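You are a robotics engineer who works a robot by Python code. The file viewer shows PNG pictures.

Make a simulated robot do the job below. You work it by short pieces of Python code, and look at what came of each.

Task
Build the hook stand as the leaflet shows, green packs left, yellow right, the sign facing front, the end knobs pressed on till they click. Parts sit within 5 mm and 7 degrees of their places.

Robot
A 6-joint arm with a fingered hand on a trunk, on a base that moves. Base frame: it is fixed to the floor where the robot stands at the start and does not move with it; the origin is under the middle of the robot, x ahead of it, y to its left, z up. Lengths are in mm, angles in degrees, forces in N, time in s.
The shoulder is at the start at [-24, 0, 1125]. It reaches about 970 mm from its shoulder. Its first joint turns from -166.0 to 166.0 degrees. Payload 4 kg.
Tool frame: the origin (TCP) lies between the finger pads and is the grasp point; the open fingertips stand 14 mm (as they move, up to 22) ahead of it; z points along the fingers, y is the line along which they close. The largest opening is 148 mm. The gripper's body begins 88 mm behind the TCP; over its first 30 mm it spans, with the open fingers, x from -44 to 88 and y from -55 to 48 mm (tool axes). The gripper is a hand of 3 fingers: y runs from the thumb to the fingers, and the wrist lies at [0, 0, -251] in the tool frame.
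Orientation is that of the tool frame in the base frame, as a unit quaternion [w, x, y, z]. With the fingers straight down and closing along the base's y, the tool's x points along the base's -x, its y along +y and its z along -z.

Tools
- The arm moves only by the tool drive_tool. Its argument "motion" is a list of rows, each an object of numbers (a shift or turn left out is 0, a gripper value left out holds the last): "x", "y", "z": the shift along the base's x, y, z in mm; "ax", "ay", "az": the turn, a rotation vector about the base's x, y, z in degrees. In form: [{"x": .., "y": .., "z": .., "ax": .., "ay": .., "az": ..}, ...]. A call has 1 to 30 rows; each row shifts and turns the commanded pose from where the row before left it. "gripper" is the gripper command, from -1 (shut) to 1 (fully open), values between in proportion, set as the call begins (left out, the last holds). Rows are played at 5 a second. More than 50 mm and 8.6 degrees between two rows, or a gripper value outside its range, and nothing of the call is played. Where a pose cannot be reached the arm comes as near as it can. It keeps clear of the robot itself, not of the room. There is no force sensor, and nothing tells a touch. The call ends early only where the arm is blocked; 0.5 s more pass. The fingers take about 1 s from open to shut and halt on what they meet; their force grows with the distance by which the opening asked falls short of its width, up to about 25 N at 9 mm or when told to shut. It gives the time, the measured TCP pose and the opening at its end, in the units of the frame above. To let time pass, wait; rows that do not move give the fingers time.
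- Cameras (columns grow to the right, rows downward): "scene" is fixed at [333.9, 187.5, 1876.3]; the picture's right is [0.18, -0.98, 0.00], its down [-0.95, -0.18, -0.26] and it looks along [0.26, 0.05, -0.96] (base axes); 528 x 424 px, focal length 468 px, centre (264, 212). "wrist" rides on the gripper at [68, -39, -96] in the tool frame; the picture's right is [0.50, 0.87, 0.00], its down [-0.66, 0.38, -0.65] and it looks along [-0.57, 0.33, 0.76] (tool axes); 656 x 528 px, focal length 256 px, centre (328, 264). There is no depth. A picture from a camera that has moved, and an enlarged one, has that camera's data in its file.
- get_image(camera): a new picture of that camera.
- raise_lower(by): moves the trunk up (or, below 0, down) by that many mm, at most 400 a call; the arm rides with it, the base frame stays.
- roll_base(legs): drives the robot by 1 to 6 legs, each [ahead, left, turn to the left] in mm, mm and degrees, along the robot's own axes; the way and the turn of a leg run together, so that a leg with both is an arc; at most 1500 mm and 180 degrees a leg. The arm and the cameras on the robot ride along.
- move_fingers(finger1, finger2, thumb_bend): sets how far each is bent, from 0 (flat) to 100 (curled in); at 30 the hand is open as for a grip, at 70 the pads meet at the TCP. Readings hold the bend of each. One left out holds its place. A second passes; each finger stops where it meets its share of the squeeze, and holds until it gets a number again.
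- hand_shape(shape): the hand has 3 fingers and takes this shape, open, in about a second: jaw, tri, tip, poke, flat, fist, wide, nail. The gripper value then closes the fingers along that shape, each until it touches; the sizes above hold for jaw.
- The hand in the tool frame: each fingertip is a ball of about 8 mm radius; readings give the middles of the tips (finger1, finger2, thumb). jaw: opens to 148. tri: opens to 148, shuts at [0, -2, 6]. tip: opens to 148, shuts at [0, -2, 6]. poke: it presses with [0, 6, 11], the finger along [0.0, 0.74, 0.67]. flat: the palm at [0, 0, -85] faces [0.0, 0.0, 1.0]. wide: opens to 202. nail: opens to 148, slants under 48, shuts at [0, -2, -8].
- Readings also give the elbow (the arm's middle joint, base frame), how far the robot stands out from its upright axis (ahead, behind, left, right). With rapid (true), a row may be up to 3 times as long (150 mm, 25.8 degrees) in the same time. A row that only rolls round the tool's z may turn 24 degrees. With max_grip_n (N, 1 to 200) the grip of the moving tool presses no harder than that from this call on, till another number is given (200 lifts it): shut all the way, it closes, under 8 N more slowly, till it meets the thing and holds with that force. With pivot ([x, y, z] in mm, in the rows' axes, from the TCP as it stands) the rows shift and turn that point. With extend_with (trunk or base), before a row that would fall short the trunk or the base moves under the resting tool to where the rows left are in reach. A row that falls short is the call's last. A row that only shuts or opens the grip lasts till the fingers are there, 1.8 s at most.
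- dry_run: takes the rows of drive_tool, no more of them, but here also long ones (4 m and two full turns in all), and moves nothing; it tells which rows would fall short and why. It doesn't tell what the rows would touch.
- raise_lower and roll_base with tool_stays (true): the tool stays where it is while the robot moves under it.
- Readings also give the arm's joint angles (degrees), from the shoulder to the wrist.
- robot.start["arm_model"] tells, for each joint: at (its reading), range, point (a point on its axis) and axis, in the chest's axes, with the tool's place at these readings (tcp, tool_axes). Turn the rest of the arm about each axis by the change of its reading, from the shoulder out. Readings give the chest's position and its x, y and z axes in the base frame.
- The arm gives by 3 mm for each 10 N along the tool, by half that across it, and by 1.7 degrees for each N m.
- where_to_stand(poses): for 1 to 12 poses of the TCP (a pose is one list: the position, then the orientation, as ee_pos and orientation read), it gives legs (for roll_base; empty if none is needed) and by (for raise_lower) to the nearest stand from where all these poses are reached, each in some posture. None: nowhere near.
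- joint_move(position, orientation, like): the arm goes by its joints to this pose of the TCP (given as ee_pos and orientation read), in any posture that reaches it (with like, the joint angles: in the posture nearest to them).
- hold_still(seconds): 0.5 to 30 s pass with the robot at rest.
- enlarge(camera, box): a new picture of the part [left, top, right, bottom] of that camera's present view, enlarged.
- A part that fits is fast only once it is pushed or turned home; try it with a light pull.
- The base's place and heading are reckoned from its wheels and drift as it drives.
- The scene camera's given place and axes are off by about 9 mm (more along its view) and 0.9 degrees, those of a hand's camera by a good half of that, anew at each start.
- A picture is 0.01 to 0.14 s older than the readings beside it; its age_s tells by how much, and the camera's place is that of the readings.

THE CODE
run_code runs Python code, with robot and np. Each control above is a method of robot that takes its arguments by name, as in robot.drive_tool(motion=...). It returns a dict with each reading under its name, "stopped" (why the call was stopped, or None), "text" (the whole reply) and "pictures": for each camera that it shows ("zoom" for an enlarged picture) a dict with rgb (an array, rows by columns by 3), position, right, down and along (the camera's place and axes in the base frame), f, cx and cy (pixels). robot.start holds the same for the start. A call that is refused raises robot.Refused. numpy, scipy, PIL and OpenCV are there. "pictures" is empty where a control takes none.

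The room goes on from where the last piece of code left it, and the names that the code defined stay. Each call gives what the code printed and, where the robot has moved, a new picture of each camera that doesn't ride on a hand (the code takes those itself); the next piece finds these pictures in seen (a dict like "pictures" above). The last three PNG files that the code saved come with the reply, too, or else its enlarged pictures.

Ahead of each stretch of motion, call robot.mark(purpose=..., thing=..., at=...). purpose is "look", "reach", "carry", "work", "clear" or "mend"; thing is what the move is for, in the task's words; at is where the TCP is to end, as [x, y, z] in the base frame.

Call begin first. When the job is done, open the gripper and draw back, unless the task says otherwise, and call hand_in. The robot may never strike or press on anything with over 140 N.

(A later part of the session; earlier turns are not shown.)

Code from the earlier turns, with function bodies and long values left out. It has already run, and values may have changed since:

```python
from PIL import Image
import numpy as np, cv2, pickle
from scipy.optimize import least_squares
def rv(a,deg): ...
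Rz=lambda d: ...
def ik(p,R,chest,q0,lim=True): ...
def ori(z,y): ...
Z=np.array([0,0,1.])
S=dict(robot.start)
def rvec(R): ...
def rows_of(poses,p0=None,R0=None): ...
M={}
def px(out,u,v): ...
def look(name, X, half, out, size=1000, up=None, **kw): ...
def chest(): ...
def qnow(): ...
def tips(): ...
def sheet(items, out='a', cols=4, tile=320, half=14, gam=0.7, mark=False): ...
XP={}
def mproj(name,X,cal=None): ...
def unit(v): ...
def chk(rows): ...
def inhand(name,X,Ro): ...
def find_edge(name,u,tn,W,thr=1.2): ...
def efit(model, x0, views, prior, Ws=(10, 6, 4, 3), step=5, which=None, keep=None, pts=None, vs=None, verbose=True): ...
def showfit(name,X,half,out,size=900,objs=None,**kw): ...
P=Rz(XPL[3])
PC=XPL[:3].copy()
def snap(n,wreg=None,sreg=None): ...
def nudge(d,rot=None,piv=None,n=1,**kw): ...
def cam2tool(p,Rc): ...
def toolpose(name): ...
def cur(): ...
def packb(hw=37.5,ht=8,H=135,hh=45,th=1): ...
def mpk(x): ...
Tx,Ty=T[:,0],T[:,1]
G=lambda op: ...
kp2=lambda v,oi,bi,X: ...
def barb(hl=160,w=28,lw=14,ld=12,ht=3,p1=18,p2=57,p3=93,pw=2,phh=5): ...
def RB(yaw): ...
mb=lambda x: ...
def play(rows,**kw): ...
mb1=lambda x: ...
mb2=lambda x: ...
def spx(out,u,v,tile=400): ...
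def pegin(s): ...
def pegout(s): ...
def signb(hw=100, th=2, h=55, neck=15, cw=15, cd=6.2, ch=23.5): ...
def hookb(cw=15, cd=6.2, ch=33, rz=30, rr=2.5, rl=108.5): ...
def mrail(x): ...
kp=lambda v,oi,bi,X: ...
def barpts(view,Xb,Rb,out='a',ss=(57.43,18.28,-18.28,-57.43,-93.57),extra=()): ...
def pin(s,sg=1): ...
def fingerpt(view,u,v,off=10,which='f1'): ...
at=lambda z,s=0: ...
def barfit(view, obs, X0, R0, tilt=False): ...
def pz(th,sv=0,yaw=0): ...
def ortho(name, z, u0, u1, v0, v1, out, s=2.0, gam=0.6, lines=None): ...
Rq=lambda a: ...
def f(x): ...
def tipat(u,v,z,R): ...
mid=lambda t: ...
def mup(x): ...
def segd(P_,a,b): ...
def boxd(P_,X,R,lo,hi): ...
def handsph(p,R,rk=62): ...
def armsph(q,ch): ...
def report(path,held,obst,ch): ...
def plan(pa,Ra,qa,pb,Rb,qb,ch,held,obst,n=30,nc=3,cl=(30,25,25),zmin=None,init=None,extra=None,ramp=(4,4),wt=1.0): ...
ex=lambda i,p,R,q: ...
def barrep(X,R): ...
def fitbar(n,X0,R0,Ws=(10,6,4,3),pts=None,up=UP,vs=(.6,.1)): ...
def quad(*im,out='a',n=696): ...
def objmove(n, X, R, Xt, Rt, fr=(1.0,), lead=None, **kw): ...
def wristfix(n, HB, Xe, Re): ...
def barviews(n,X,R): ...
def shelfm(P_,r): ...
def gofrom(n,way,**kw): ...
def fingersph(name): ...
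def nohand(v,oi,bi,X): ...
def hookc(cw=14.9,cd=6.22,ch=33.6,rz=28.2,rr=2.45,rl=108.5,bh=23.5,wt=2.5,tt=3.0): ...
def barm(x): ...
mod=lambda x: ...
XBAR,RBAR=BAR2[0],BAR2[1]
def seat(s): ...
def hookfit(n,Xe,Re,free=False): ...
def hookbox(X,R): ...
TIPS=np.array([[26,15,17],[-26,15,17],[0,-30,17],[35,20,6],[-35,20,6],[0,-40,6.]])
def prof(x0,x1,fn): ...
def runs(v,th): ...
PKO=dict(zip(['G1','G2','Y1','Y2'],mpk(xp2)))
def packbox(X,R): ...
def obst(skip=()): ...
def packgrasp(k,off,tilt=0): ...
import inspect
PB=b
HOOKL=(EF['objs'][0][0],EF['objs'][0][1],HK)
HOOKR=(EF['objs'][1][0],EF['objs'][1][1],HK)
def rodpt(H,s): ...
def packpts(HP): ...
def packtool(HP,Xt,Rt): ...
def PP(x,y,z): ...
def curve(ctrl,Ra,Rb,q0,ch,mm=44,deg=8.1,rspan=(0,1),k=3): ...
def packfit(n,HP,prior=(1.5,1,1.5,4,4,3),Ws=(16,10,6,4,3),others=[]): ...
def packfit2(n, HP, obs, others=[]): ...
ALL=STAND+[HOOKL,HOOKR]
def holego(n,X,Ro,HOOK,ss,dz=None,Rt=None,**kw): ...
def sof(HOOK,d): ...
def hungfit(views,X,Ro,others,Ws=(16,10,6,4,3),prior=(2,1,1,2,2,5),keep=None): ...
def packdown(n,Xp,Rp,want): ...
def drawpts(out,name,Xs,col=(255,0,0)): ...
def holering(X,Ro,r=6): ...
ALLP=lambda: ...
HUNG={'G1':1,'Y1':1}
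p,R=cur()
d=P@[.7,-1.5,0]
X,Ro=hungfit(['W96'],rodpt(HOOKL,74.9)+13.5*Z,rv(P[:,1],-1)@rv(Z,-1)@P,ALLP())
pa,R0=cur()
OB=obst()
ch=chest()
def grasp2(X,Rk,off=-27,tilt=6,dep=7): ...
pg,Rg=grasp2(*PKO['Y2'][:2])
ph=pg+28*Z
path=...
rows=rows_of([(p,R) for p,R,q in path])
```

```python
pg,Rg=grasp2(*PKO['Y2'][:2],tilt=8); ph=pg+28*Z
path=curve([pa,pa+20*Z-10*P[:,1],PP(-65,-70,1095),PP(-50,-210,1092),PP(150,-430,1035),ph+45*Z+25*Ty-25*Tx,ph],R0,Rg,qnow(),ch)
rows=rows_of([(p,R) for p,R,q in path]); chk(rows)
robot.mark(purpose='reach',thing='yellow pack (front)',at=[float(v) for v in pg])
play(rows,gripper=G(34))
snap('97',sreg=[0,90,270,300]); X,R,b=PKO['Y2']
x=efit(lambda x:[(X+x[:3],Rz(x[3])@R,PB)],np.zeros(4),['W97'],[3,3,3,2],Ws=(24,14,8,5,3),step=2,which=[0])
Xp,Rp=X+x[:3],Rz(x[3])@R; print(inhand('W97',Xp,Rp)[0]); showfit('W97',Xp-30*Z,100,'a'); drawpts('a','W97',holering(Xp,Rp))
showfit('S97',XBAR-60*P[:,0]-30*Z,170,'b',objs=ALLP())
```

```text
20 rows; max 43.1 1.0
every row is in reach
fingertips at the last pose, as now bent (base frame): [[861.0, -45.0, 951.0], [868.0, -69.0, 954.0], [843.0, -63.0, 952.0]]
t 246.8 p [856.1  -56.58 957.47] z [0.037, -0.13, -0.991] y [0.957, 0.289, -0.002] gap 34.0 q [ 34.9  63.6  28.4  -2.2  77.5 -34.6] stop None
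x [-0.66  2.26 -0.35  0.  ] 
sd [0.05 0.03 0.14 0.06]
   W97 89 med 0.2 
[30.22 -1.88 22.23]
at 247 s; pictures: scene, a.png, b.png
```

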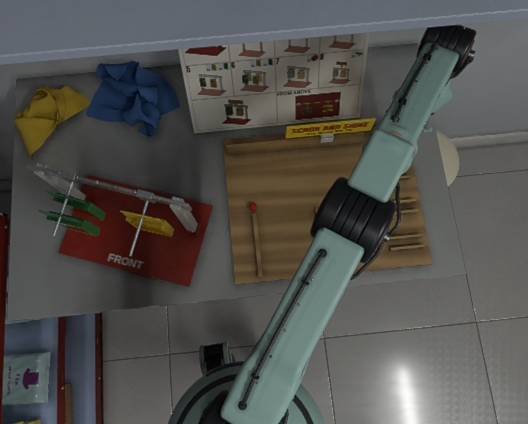

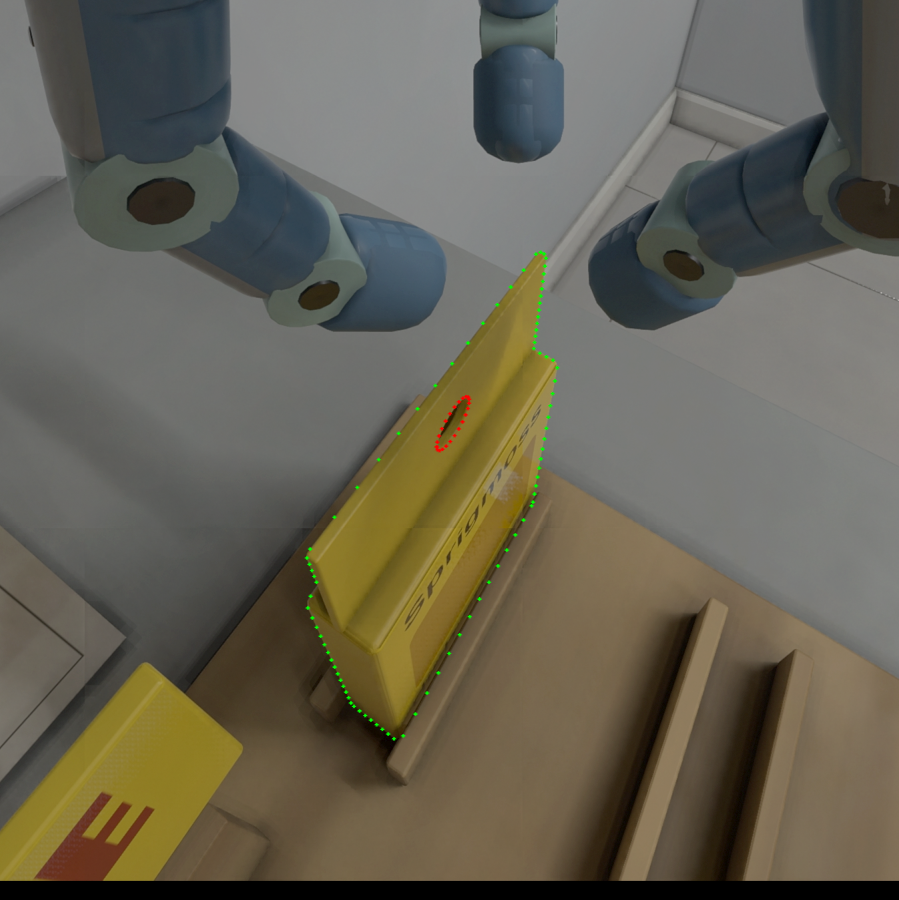

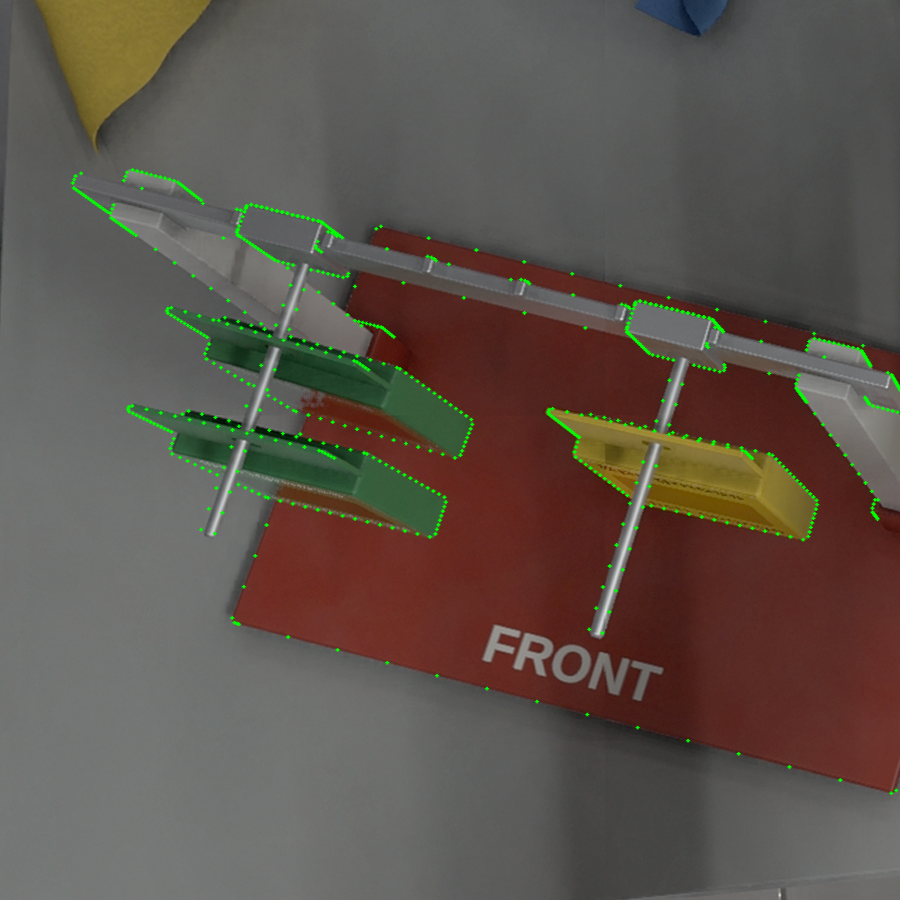

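```python
pt,Rt=grasp2(Xp,Rp,tilt=8,dep=6.5); p,R=toolpose('W97'); d=pt-p
gofrom('97',[(p+d*[1,1,.45],Rt),(p+d*[1,1,.85],Rt),(pt,Rt)],gripper=G(26))
play([{}],gripper=-1,max_grip_n=12)
HP=(Rt.T@(Xp-pt),Rt.T@Rp); print(HP[0])
snap('98'); X,Ro,H=packfit('98',HP); showfit('W98',X-30*Z,90,'a'); drawpts('a','W98',holering(X,Ro))
HP=H; held=packpts(HP); p0,R0=cur(); pa=p0+35*Z
pb,Rb=packtool(HP,rodpt(HOOKR,134)+17*Z,P); OB=obst(skip=('Y2',))
path=curve([pa,pa+18*Z-40*Tx,PP(150,-470,1020),PP(-20,-320,1040),PP(-170,-210,1040),PP(-175,-115,1040),pb],R0,Rb,qnow(),ch); report(path,held,OB,ch)
rows=rows_of([(p0+8*Z,R0),(p0+20*Z,R0),(pa,R0)]+[(p,R) for p,R,q in path]); chk(rows)
```

```text
t 247.9 p [858.02 -56.45 931.11] z [0.038, -0.132, -0.991] y [0.957, 0.29, -0.002] gap 26.4 q [ 34.7  64.7  30.7  -2.3  73.9 -34.2] stop None
t 249.2 p [857.99 -56.44 931.18] z [0.038, -0.132, -0.991] y [0.957, 0.29, -0.002] gap 3.4 q [ 34.7  64.7  30.7  -2.3  73.9 -34.2] stop None
[25.83 -2.5  -4.69]
x [ 0.18  0.16 -1.42 -0.2   0.48  0.26] 
sd [0.13 0.06 0.26 0.03 0.05 0.09]
   W98 72 med 0.38 
in hand [26.13 -2.28 -3.3 ] turn [ 0.47 -0.05 -0.33]
0 [ 332. -563.  973.] q [ 35.  57.  39.  -2.  73. -35.] held 18 hand 46 arm 161 self 191 shelf 93 zmin 847 vmax -216
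1 [ 293. -554.  985.] q [ 36.  47.  58.  -2.  65. -34.] held 40 hand 52 arm 192 self 191 shelf 62 zmin 860 vmax -193
2 [ 257. -535.  995.] q [ 35.  39.  71.  -3.  59. -32.] held 67 hand 72 arm 221 self 191 shelf 55 zmin 869 vmax -163
3 [ 222. -514. 1003.] q [ 34.  32.  82.  -3.  55. -29.] held 92 hand 94 arm 247 self 191 shelf 56 zmin 877 vmax -130
4 [ 187. -490. 1010.] q [ 32.  26.  91.  -4.  52. -26.] held 115 hand 115 arm 271 self 191 shelf 59 zmin 884 vmax -95
5 [ 154. -465. 1016.] q [ 30.  21. 100.  -4.  50. -22.] held 136 hand 136 arm 294 self 191 shelf 63 zmin 890 vmax -60
6 [ 121. -440. 1021.] q [ 28.  15. 107.  -5.  48. -18.] held 157 hand 156 arm 286 self 191 shelf 72 zmin 896 vmax -24
7 [  88. -414. 1026.] q [ 25.  10. 113.  -6.  47. -13.] held 177 hand 172 arm 262 self 191 shelf 82 zmin 901 vmax 13
8 [  56. -387. 1030.] q [ 21.   6. 119.  -7.  46.  -7.] held 169 hand 145 arm 240 self 191 shelf 91 zmin 905 vmax 49
9 [  24. -360. 1034.] q [ 17.   1. 125.  -8.  46.  -1.] held 138 hand 123 arm 223 self 191 shelf 104 zmin 908 vmax 86
10 [  -9. -333. 1036.] q [ 12.  -3. 129.  -9.  46.   6.] held 111 hand 98 arm 210 self 191 shelf 113 zmin 911 vmax 123
11 [ -42. -307. 1038.] q [  6.  -7. 134. -10.  47.  14.] held 93 hand 73 arm 202 self 191 shelf 125 zmin 913 vmax 160
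12 [ -74. -280. 1039.] q [ -1. -10. 137. -11.  48.  23.] held 92 hand 62 arm 200 self 191 shelf 139 zmin 914 vmax 196
13 [-106. -252. 1040.] q [-10. -13. 139. -11.  49.  33.] held 94 hand 70 arm 204 self 191 shelf 153 zmin 914 vmax 234
14 [-134. -221. 1040.] q [-19. -13. 141. -12.  51.  44.] held 82 hand 75 arm 212 self 191 shelf 166 zmin 915 vmax 273
15 [-156. -186. 1040.] q [-29. -12. 139. -12.  52.  54.] held 61 hand 48 arm 211 self 191 shelf 172 zmin 915 vmax 314
16 [-165. -145. 1040.] q [-35.  -8. 135. -12.  53.  62.] held 50 hand 19 arm 205 self 191 shelf 167 zmin 915 vmax 356
17 [-147. -109. 1042.] q [-36.  -2. 129. -12.  54.  63.] held 33 hand 7 arm 201 self 191 shelf 143 zmin 916 vmax 383
18 [-132. -101. 1043.] q [-35.  -0. 126. -11.  55.  62.] held 18 hand 13 arm 201 self 191 shelf 130 zmin 917 vmax 385
22 rows; max 42.1 1.4
every row is in reach
fingertips at the last pose, as now bent (base frame): [[411.0, 435.0, 1037.0], [410.0, 422.0, 1039.0], [396.0, 429.0, 1036.0]]
at 249 s; pictures: scene, a.png
```

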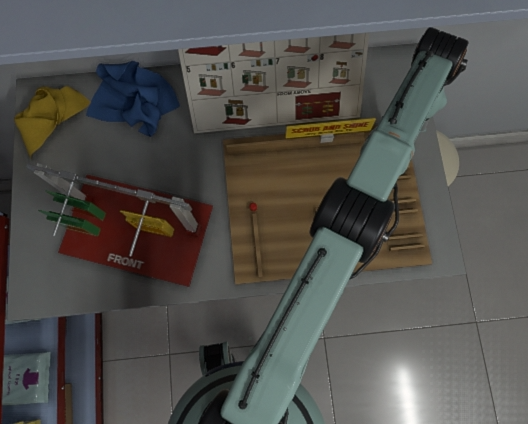

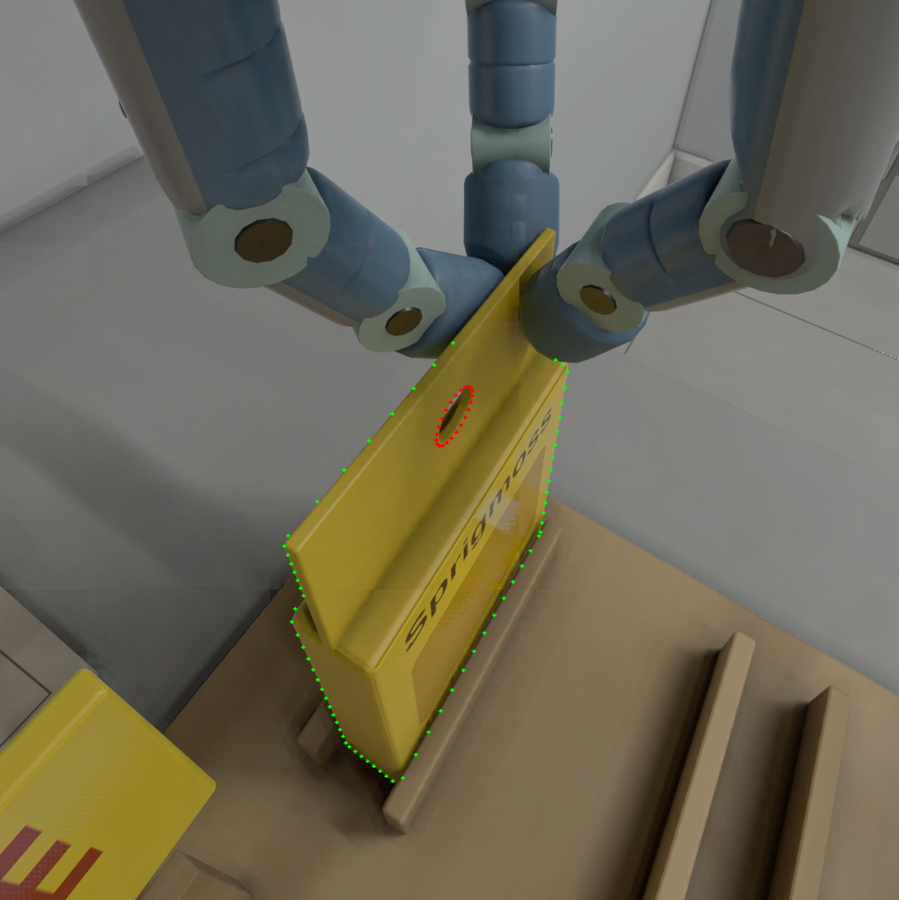

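```python
robot.mark(purpose='carry',thing='yellow pack (front)',at=[float(v) for v in packtool(HP,rodpt(HOOKR,74.9)+13.5*Z,P)[0]])
play(rows[:3])
snap('99'); X,Ro,H=packfit('99',HP,Ws=(20,12,8,5,3)); showfit('W99',X-30*Z,90,'a'); drawpts('a','W99',holering(X,Ro)); p,R=cur(); print((tips()-p)@R, S['bend'])
```

```text
t 250.3 p [857.63 -57.8  966.94] z [0.04, -0.13, -0.991] y [0.957, 0.291, 0.001] gap 3.1 q [ 34.9  63.5  27.2  -2.2  78.5 -34.7] stop None
x [ 3.26 -0.08 -6.07  0.54  1.32  1.77] 
sd [0.12 0.06 0.22 0.06 0.06 0.12]
   W99 55 med 0.57 
in hand [25.94  0.81  2.86] turn [ 0.85  0.9  -1.91]
[[ 6.2  3.4  5.4]
 [-6.   4.   4.2]
 [ 0.3 -8.6  6.4]] [71.0, 71.0, 69.0]
at 250 s; pictures: scene, a.png
```

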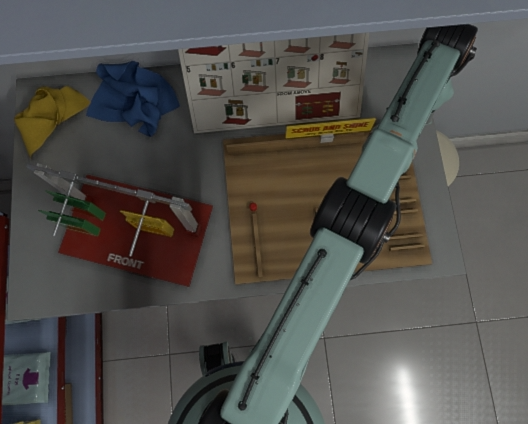

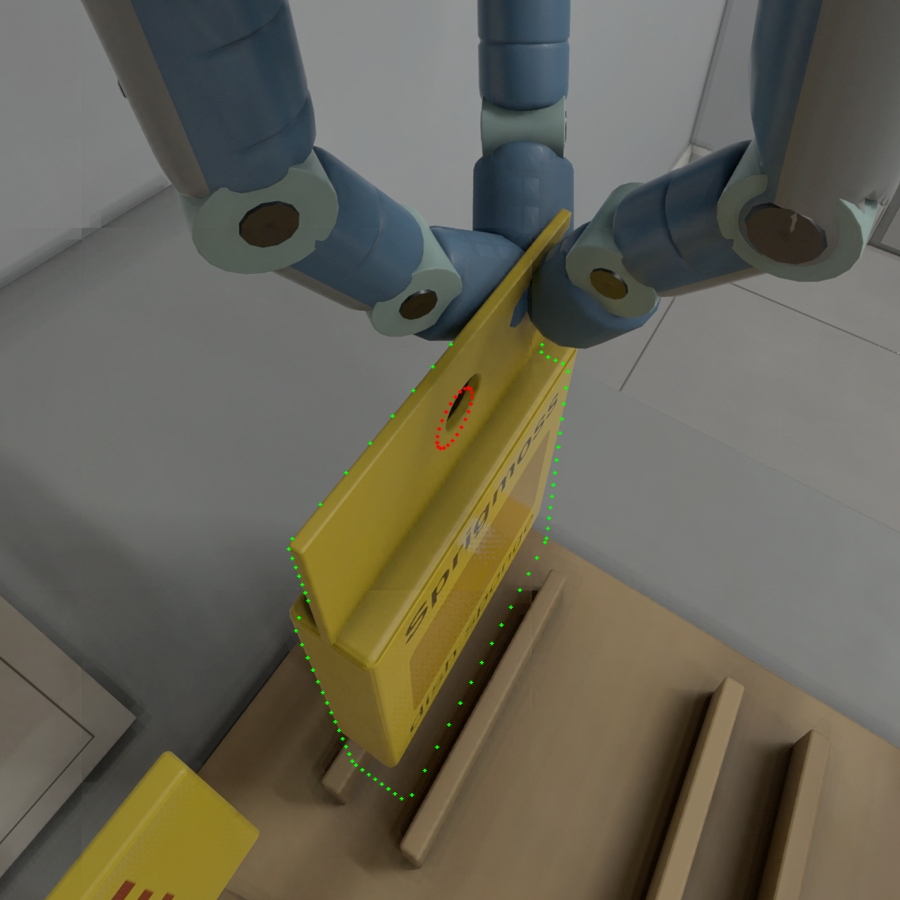

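```python
X,Ro,H=packfit2('99',HP,[((0,37.9,0),px('a',294,546)),((0,-37.9,0),px('a',568,210)),((-8.8,37.9,-125.3),px('a',393,768)),((-8.8,37.9,-37.6),px('a',372,668)),((-8.8,-37.9,-125.3),px('a',538,515)),((8.8,37.9,-37.6),px('a',290,612))])
print(rvec(H[1]@HP[1].T)); showfit('W99',X-30*Z,90,'a'); drawpts('a','W99',holering(X,Ro))
```

```text
[-0.26 -0.29  1.15 -0.03 -3.19  0.84] [-1.4 -0.   0.6 -0.9 -0.3 -1.   0.4 -0.9 -1.1  1.7  1.6  1.5 -0.1 -0.1  0.4 -0.  -0.3  0.1]
x [-0.52  0.65  0.98 -0.14 -0.01  0.14] 
sd [0.2  0.07 0.44 0.03 0.06 0.09]
   W99 68 med 0.12 
in hand [26.4  -2.92 -5.49] turn [ 0.01 -0.14 -0.14]
[-3.12 -1.09 -0.56]
at 250 s; pictures: a.png
```

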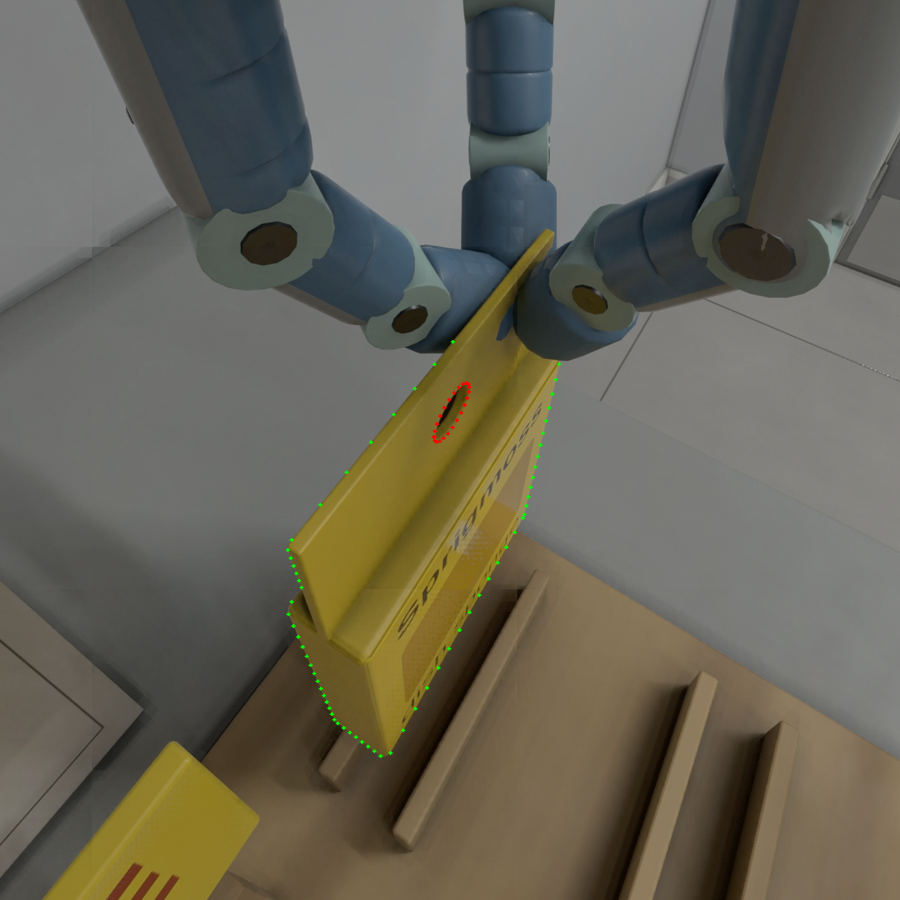

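```python
HP=H; held=packpts(HP); pa,R0=cur()
pb,Rb=packtool(HP,rodpt(HOOKR,134)+17*Z,rv(P[:,1],-1)@P)
path=curve([pa,pa+18*Z-45*Tx,PP(150,-475,1020),PP(-20,-320,1040),PP(-170,-210,1040),PP(-178,-115,1040),pb],R0,Rb,qnow(),ch); print(max(q[2] for p,R,q in path))
rows=rows_of([(p,R) for p,R,q in path]); chk(rows)
play(rows)
snap('100'); efit(lambda x:ALLP(),[0.],['W100'],[1],Ws=(20,12,6,4,3),vs=(1.5,.25),step=2,which=range(len(ALL)))
X,Ro,H=packfit('100',HP,Ws=(8,5,3))
hole=X+Ro@[0,0,-17]; print('hole rel rod',HOOKR[1].T@(hole-rodpt(HOOKR,0)),P.T@rvec(Ro@P.T))
showfit('W100',X-25*Z+20*P[:,0],80,'b',1100,objs=[(X,Ro,PB)]+ALLP()); drawpts('b','W100',holering(X,Ro)); drawpts('b','W100',[rodpt(HOOKR,s) for s in range(10,136,4)],(0,255,255))
```

```text
139.9157111115953
19 rows; max 42.3 1.5
every row is in reach
fingertips at the last pose, as now bent (base frame): [[410.0, 435.0, 1033.0], [411.0, 423.0, 1036.0], [397.0, 430.0, 1033.0]]
t 254.5 p [ 405.89  429.14 1037.86] z [-0.035, -0.127, -0.991] y [0.997, -0.076, -0.025] gap 3.1 q [-33.4   0.4 125.5  -8.9  54.9  59.6] stop None
x [0.] 
sd [1.]
   W100 92 med 0.39 [-0.09  1.82  0.37 -0.19  0.2  -0.13]
x [-0.82  0.13 -0.5  -0.39 -0.23  0.36] 
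sd [0.16 0.14 0.49 0.05 0.06 0.09]
   W100 67 med 0.26 
in hand [26.54 -3.74 -4.98] turn [-0.3  -0.38 -0.31]
hole rel rod [-135.26    1.2    -2.32] [-1.13 -1.13  0.38]
at 254 s; pictures: scene, b.png
```

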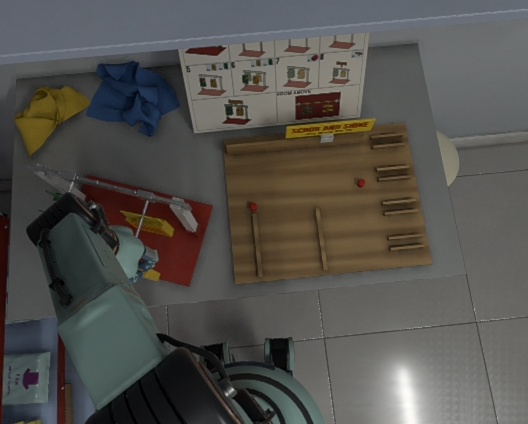

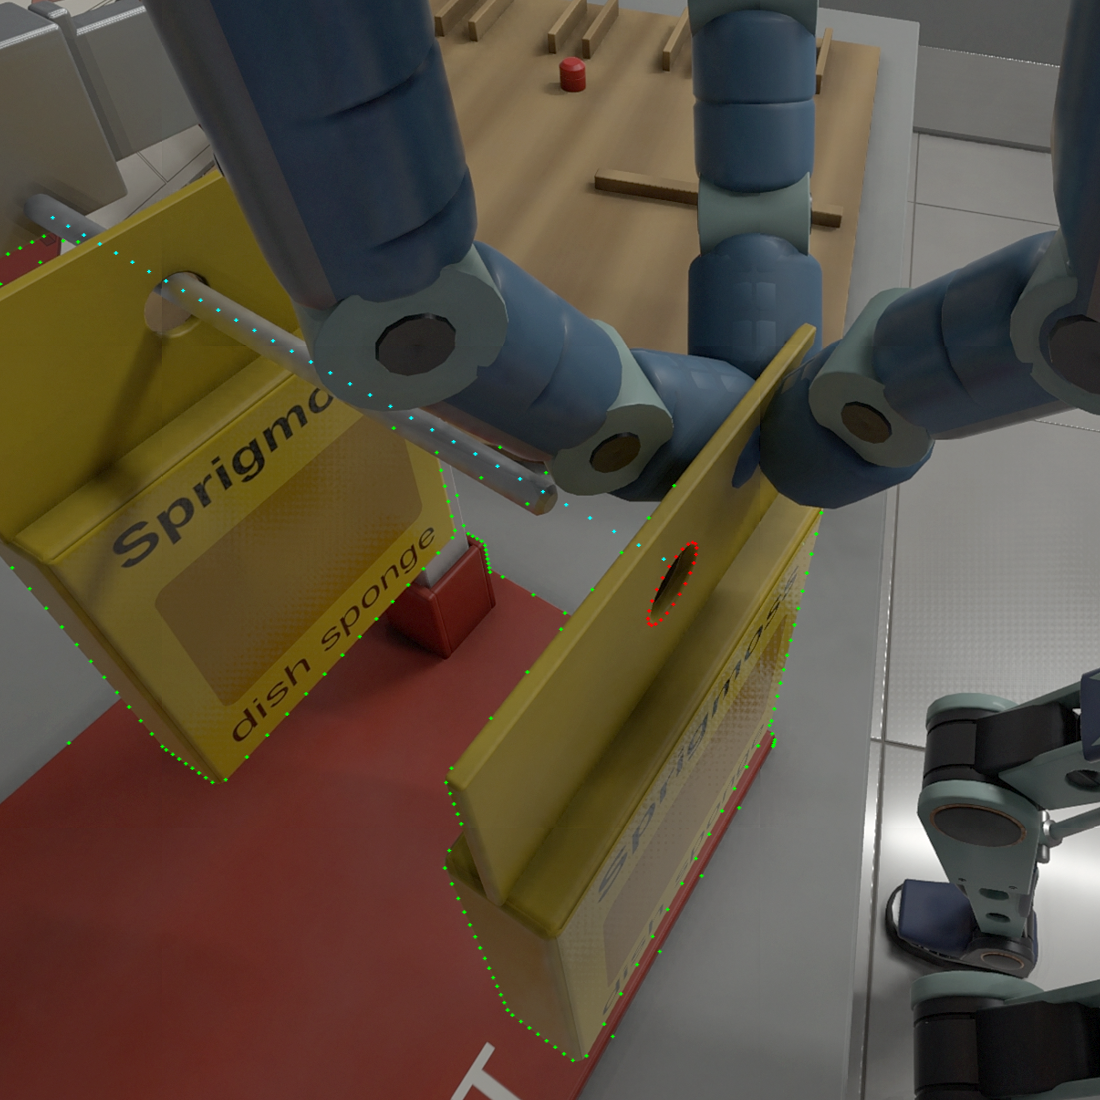

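```python
HP=H
holego('100',X,Ro,HOOKR,[128,120,111,102],dz=[0,0,0,0],Rt=rv(P[:,0],1.1)@rv(Z,.5)@Ro)
snap('101'); efit(lambda x:ALLP(),[0.],['W101'],[1],Ws=(20,12,6,4,3),vs=(1.5,.25),step=2,which=range(len(ALL)))
X,Ro,H=packfit('101',HP,Ws=(8,6,4,3)); hole=X+Ro@[0,0,-17]; print('hole rel rod',HOOKR[1].T@(hole-rodpt(HOOKR,0)),P.T@rvec(Ro@P.T))
showfit('W101',X-15*Z+20*P[:,0],70,'b',1000,objs=[(X,Ro,PB)]+ALLP()); drawpts('b','W101',holering(X,Ro)); drawpts('b','W101',[rodpt(HOOKR,s) for s in range(10,116,4)],(0,255,255))
```

```text
t 255.7 p [ 439.96  425.69 1041.17] z [-0.03, -0.105, -0.994] y [0.998, -0.066, -0.023] gap 3.2 q [-28.6   2.1 122.4  -8.3  54.8  53.8] stop None
x [0.] 
sd [1.]
   W101 125 med 0.82 [ 0.1   1.5  -0.22 -0.2   0.18  0.07]
x [ 0.2   0.03 -0.07 -0.28  0.11 -0.2 ] 
sd [0.16 0.12 0.47 0.04 0.06 0.09]
   W101 67 med 0.22 
in hand [26.59 -3.54 -4.92] turn [ 0.12 -0.28  0.19]
hole rel rod [-100.59   -0.24   -0.01] [-0.12 -1.2   0.88]
at 256 s; pictures: scene, b.png
```

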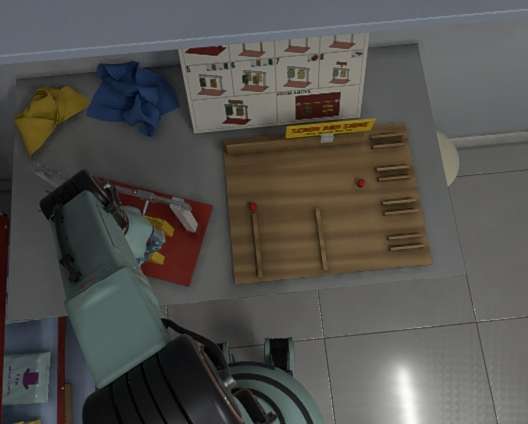

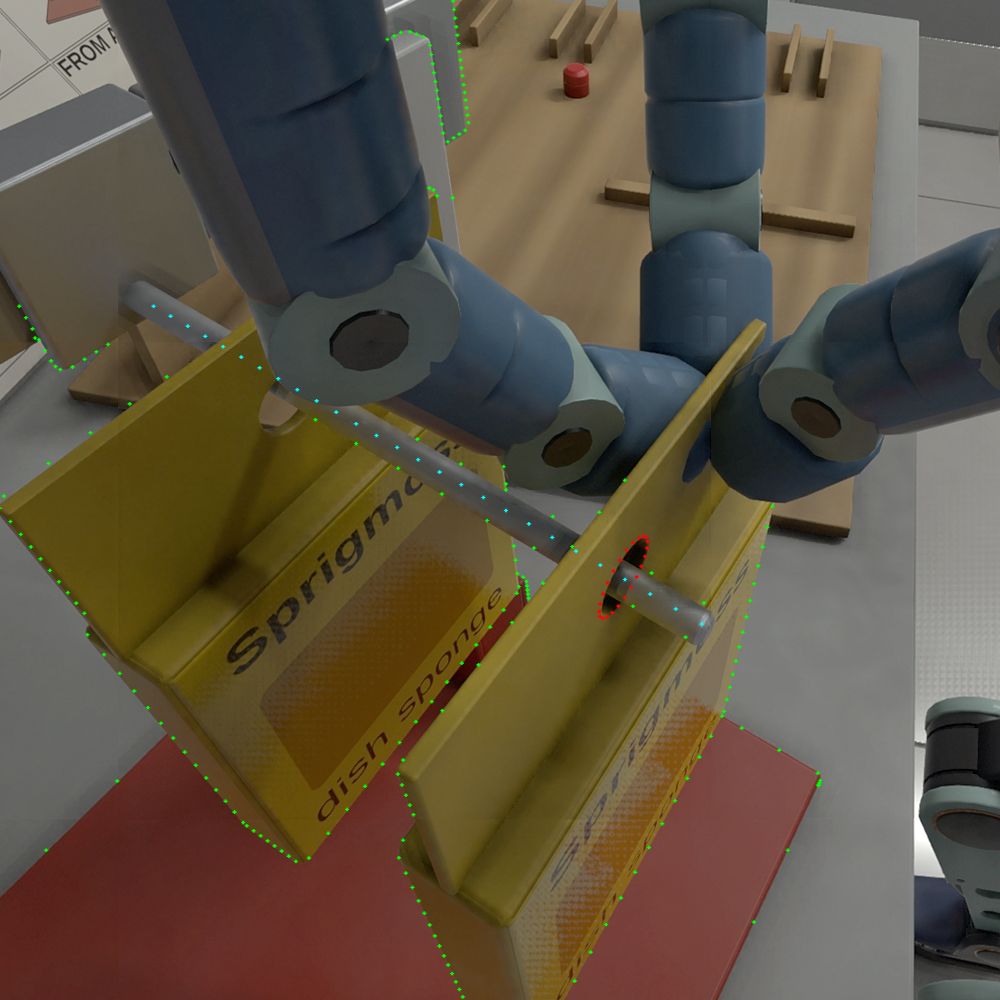

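```python
HP=H; s=sof(HOOKR,74.4); print(s)
holego('101',X,Ro,HOOKR,[90,79,s,s],dz=[0,0,-1,-3.3])
snap('102'); efit(lambda x:ALLP(),[0.],['W102'],[1],Ws=(20,12,6,4,3),vs=(1.5,.25),step=2,which=range(len(ALL)))
X,Ro,H=packfit('102',HP,Ws=(8,6,4,3)); hole=X+Ro@[0,0,-17]; print('hole rel rod',HOOKR[1].T@(hole-rodpt(HOOKR,0)),P.T@rvec(Ro@P.T),P.T@(hole-XBAR))
showfit('W102',X-15*Z+10*P[:,0],70,'b',1000,objs=[(X,Ro,PB)]+ALLP()); drawpts('b','W102',holering(X,Ro)); drawpts('b','W102',[rodpt(HOOKR,s) for s in range(10,116,4)],(0,255,255))
```

```text
74.93192001945809
t 256.9 p [ 466.6   425.36 1038.76] z [-0.029, -0.105, -0.994] y [0.998, -0.065, -0.022] gap 3.2 q [-25.7   4.7 119.2  -8.2  55.   50.8] stop None
x [0.] 
sd [1.]
   W102 115 med 0.75 [-0.44  0.98  0.48 -0.09  0.11 -0.01]
x [-0.04  0.11  0.05 -0.04 -0.01 -0.03] 
sd [0.17 0.12 0.5  0.04 0.06 0.09]
   W102 66 med 0.26 
in hand [26.69 -3.59 -4.98] turn [-0.01 -0.04  0.04]
hole rel rod [-74.56   0.66  -2.48] [-0.09 -1.32  0.82] [-73.96 -75.38 -29.15]
at 257 s; pictures: scene, b.png
```

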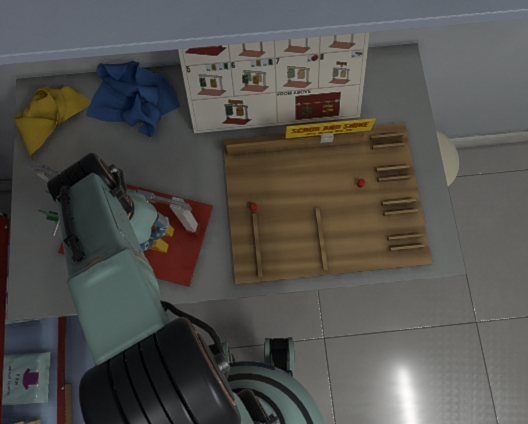

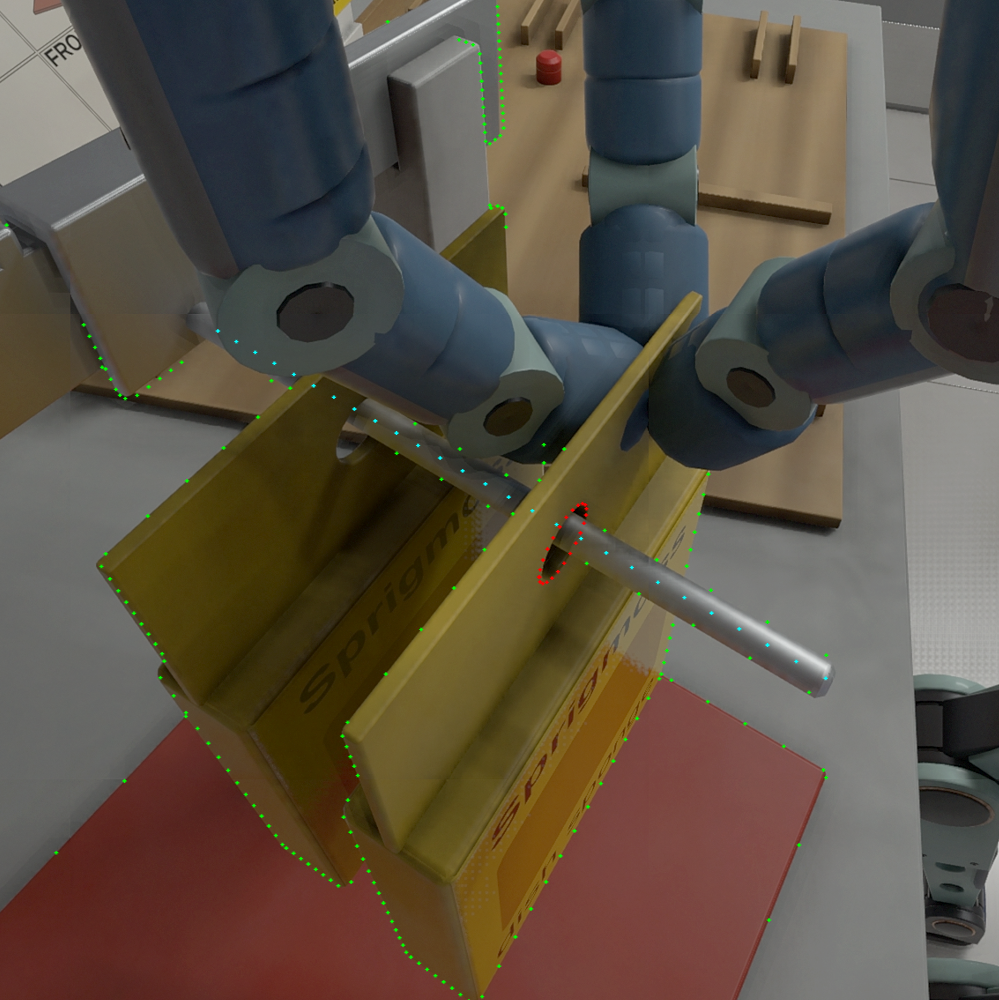

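```python
p,R=cur(); robot.mark(purpose='clear',thing='yellow pack (front)',at=[float(v) for v in p+30*Z])
d=P@[0,-.6,-.7]
play([dict(x=d[0],y=d[1],z=d[2]),{}],gripper=G(15),max_grip_n=200)
d=P@[0,-1.,0]
play([dict(x=d[0],y=d[1],z=5),dict(z=11),dict(z=14)])
snap('103'); efit(lambda x:ALLP(),[0.],['W103'],[1],Ws=(20,12,6,4,3),vs=(1.5,.25),step=2,which=range(len(ALL)))
X,Ro=hungfit(['W103'],rodpt(HOOKR,74.9)+13.5*Z,rv(P[:,1],-1)@rv(Z,-1)@P,ALLP()); showfit('W103',X-15*Z+10*P[:,0],90,'b',1000,objs=[(X,Ro,PB)]+ALLP())
```

```text
t 258.2 p [ 466.18  423.75 1038.07] z [-0.03, -0.107, -0.994] y [0.997, -0.067, -0.023] gap 15.0 q [-25.6   4.6 119.3  -8.2  54.9  50.8] stop None
t 259.2 p [ 464.82  423.23 1068.85] z [-0.029, -0.105, -0.994] y [0.998, -0.066, -0.022] gap 14.4 q [-25.8   1.8 117.2  -7.8  59.6  50.1] stop None
x [0.] 
sd [1.]
   W103 124 med 0.79 [-0.16 -0.26 -0.64  0.31 -0.03  0.15]
x [-0.71 -0.23  0.11  0.3   0.03  0.87] 
sd [0.06 0.07 0.19 0.04 0.03 0.06]
   W103 84 med 0.32 
hole [-74.78 -76.21 -30.07] turn [ 0.32 -0.95 -0.13]
at 259 s; pictures: scene, b.png
```

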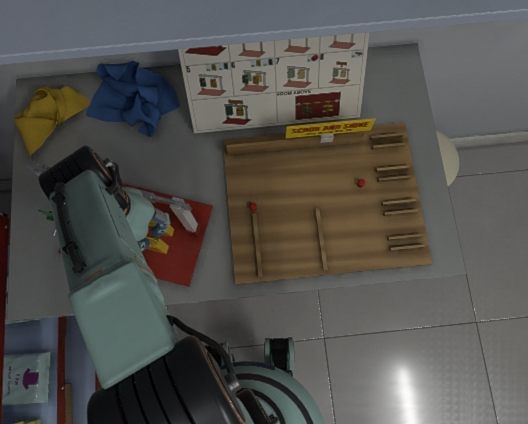

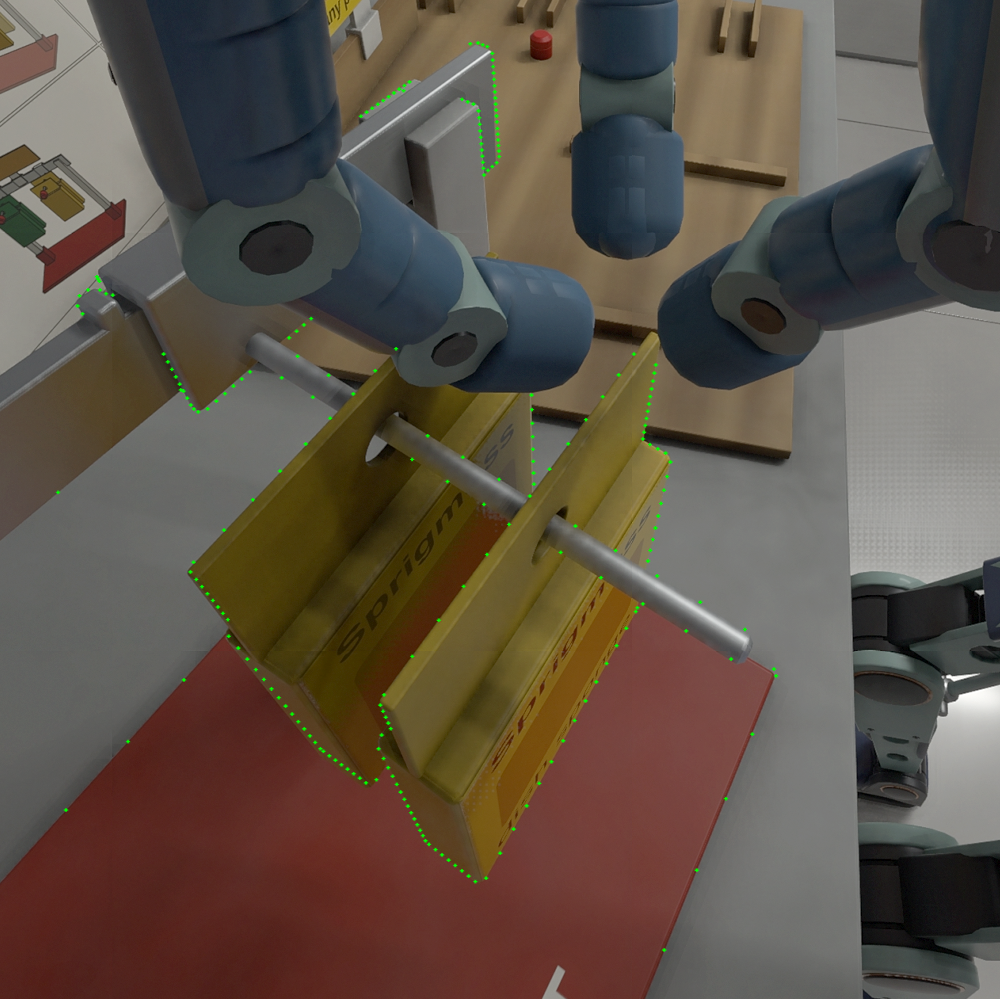

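```python
PKO['Y2']=(X,Ro,PB); HUNG['Y2']=1
print(XP['k1'],XP['k2'])
ims=[]
for v,k in [('W92','k2'),('W91','k2'),('W86','k2'),('W85','k2'),('W78','k2'),('W101','k2'),('W82','k1'),('W96','k1')]:
    Xk=np.array(XP[k],float); Xk[2]=816
    try: ims.append(look(v,Xk,22,'t',400,up=Z))
    except Exception as e: print(v,e)
Image.fromarray(np.vstack([np.hstack(ims[:4]),np.hstack(ims[4:8])])).save('a.png')
print([k for k in M if k[0]=='W'][:20]); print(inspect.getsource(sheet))
```

```text
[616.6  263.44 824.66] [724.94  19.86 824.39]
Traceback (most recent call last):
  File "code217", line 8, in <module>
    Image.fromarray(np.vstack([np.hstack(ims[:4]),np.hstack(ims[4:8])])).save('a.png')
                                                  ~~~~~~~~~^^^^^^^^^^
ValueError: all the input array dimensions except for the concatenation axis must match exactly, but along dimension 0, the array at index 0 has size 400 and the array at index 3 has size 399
at 259 s; pictures: t.png
```

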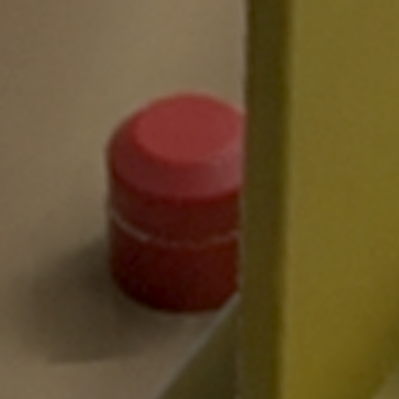

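```python
ims=[cv2.resize(i,(400,400)) for i in ims]
Image.fromarray(np.vstack([np.hstack(ims[:4]),np.hstack(ims[4:8])])).save('a.png')
print([k for k in M if k[0]=='W'])
```

```text
['W0', 'W1', 'W2', 'W3', 'W4', 'W5', 'W6', 'W7', 'W8', 'W9', 'W10', 'W11', 'W12', 'W13', 'W14', 'W15', 'W16', 'W17', 'W18', 'W19', 'W20', 'W21', 'W22', 'W23', 'W24', 'W25', 'W26', 'W27', 'W28', 'W29', 'W30', 'W31', 'W32', 'W33', 'W34', 'W35', 'W36', 'W37', 'W38', 'W39', 'W40', 'W41', 'W42', 'W43', 'W44', 'W45', 'W46', 'W47', 'W48', 'W49', 'W50', 'W51', 'W52', 'W53', 'W54', 'W55', 'W56', 'W57', 'W58', 'W59', 'W60', 'W61', 'W62', 'W63', 'W64', 'W65', 'W66', 'W67', 'W68', 'W69', 'W70', 'W71', 'W72', 'W73', 'W74', 'W75', 'W76', 'W77', 'W78', 'W79', 'W80', 'W81', 'W82', 'W83', 'W84', 'W85', 'W86', 'W87', 'W88', 'W89', 'W90', 'W91', 'W92', 'W93', 'W94', 'W95', 'W96', 'W97', 'W98', 'W99', 'W100', 'W101', 'W102', 'W103']
at 259 s; pictures: a.png
```

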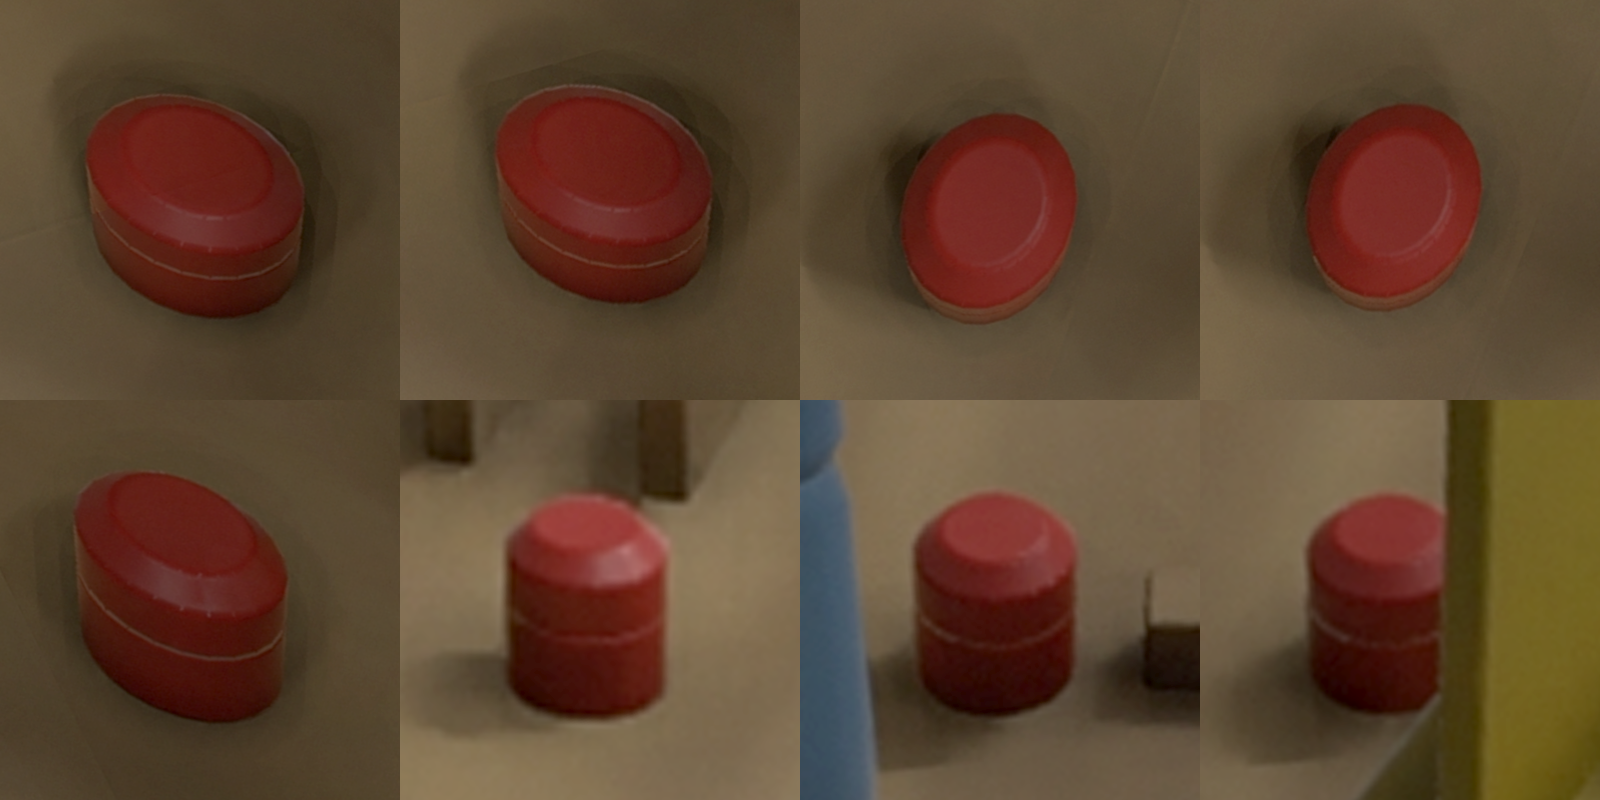

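```python
from scipy.spatial import ConvexHull
def kring(d,n=72):
    r0,hs,r1,H=d; a=np.linspace(0,2*np.pi,n,endpoint=False)
    return np.vstack([np.c_[r*np.cos(a),r*np.sin(a),np.full(n,z)] for r,z in((r0,0),(r0,hs),(r1,H))])
def ksil(v,X,R,d):
    # silhouette samples as (i,j,t) on the ring points, with the outward picture normal
    L=kring(d); U=mproj(v,X+L@R.T); h=ConvexHull(U).vertices; c=U[h].mean(0); out=[]
    for i,j in zip(h,np.roll(h,-1)):
        e=U[j]-U[i]; n=int(np.ceil(np.linalg.norm(e)/6)); tn=unit(e)
        for t in (np.arange(n)+.5)/n: out.append((i,j,t,tn))
    return out
def red(v,u):
    im=M[v]['img']; x,y=int(u[0]),int(u[1]); c=im[max(y-1,0):y+2,max(x-1,0):x+2].reshape(-1,3).astype(float).mean(0); return c[0]/(c[1]+c[2]+6),c
def kfit(model,x0,views,prior,Ws=(10,6,3,2),notblue=True,verbose=True):
    # model(x,v)->(X,R,dims): X the middle of the open face, R[:,2] toward the closed end
    x=np.array(x0,float); x0=x.copy()
    for W in Ws:
        D={}
        for v in views:
            X,R,d=model(x,v); L=X+kring(d)@R.T; D[v]=[]; c=mproj(v,X+R[:,2]*d[3]/2); Hh,Ww=M[v]['img'].shape[:2]
            for i,j,t,tn in ksil(v,X,R,d):
                u=mproj(v,L[i]*(1-t)+L[j]*t)
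                if not(20<u[0]<Ww-20 and 20<u[1]<Hh-20): continue
                e=find_edge(v,u,tn,W*(1 if M[v]['cam']=='wrist' else .5)+.5)
                if e is None: continue
                nr=e[1]*np.sign(e[1]@(u-c)); ri,ci=red(v,e[0]-3.5*nr); ro,co=red(v,e[0]+3.5*nr)
                if ri<0.95 or ro>ri*0.85 and abs(co[0]-ci[0])<12: continue
                if notblue and M[v]['cam']=='wrist' and M[v].get('held') and co[2]>co[0]*1.25: continue
                D[v].append((i,j,t,e[0],nr))
        def f(x):
            r=[(x-x0)/np.asarray(prior,float)]
            for v in views:
                if not D[v]: continue
                X,R,d=model(x,v); L=X+kring(d)@R.T
                U=mproj(v,np.array([L[i]*(1-t)+L[j]*t for i,j,t,_,_ in D[v]]))
                e=((U-np.array([q[3] for q in D[v]]))*np.array([q[4] for q in D[v]])).sum(1)/(1 if M[v]['cam']=='wrist' else .5); k=max(1,W/4); r.append(np.sign(e)*k*np.sqrt(np.log1p((e/k)**2)))
            return np.concatenate(r)
        s=least_squares(f,x,x_scale='jac',max_nfev=25); x=s.x
    if verbose:
        print('x',x,'\nsd',np.sqrt(np.diag(np.linalg.inv(s.jac.T@s.jac)))); i=len(x)
        for v in views: e=s.fun[i:i+len(D[v])]; i+=len(D[v]); print('  ',v,len(e),np.median(abs(e)).round(2) if len(e) else None)
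    KF.update(D=D); return x
KF={}
def kshow(v,X,R,d,out,half=22,size=400,up=None):
    look(v,X+R[:,2]*10,half,out,size,up=up); L=X+kring(d)@R.T
    drawpts(out,v,[L[i]*(1-t)+L[j]*t for i,j,t,_ in ksil(v,X,R,d)][::2],(0,255,0)); return cv2.resize(np.array(Image.open(out+'.png')),(size,size))
vs=['W92','W91','W86','W85','W78','W101','W82','W84','W83']; kk={v:('k2' if i<6 else 'k1') for i,v in enumerate(vs)}
def mod(x,v): i=vs.index(v); return np.r_[XP[kk[v]][:2]+x[4+2*i:6+2*i],806.],np.eye(3),x[:4]
x=kfit(mod,np.r_[9.3,17,6,20,np.zeros(18)],vs,[1,2,1,2]+[3]*18,Ws=(14,8,5,3,2))
ims=[kshow(v,*mod(x,v),'t',up=Z) for v in vs[:8]]
Image.fromarray(np.vstack([np.hstack(ims[:4]),np.hstack(ims[4:8])])).save('a.png')
```

```text
x [ 8.96 15.67  6.04 18.82 -0.09  0.06  1.58  0.35 -1.01  1.39 -0.27  0.61  0.42  1.79  1.55  0.21  0.97 -0.91  1.31 -0.68  1.   -0.54] 
sd [0.01 0.08 0.39 0.37 0.04 0.03 0.04 0.03 0.03 0.03 0.03 0.03 0.05 0.03 0.16 0.19 0.1  0.13 0.1  0.13 0.09 0.12]
   W92 96 0.23
   W91 85 0.45
   W86 78 0.2
   W85 76 0.17
   W78 96 0.24
   W101 82 0.19
   W82 84 0.25
   W84 82 0.24
   W83 84 0.25
at 259 s; pictures: t.png, a.png
```

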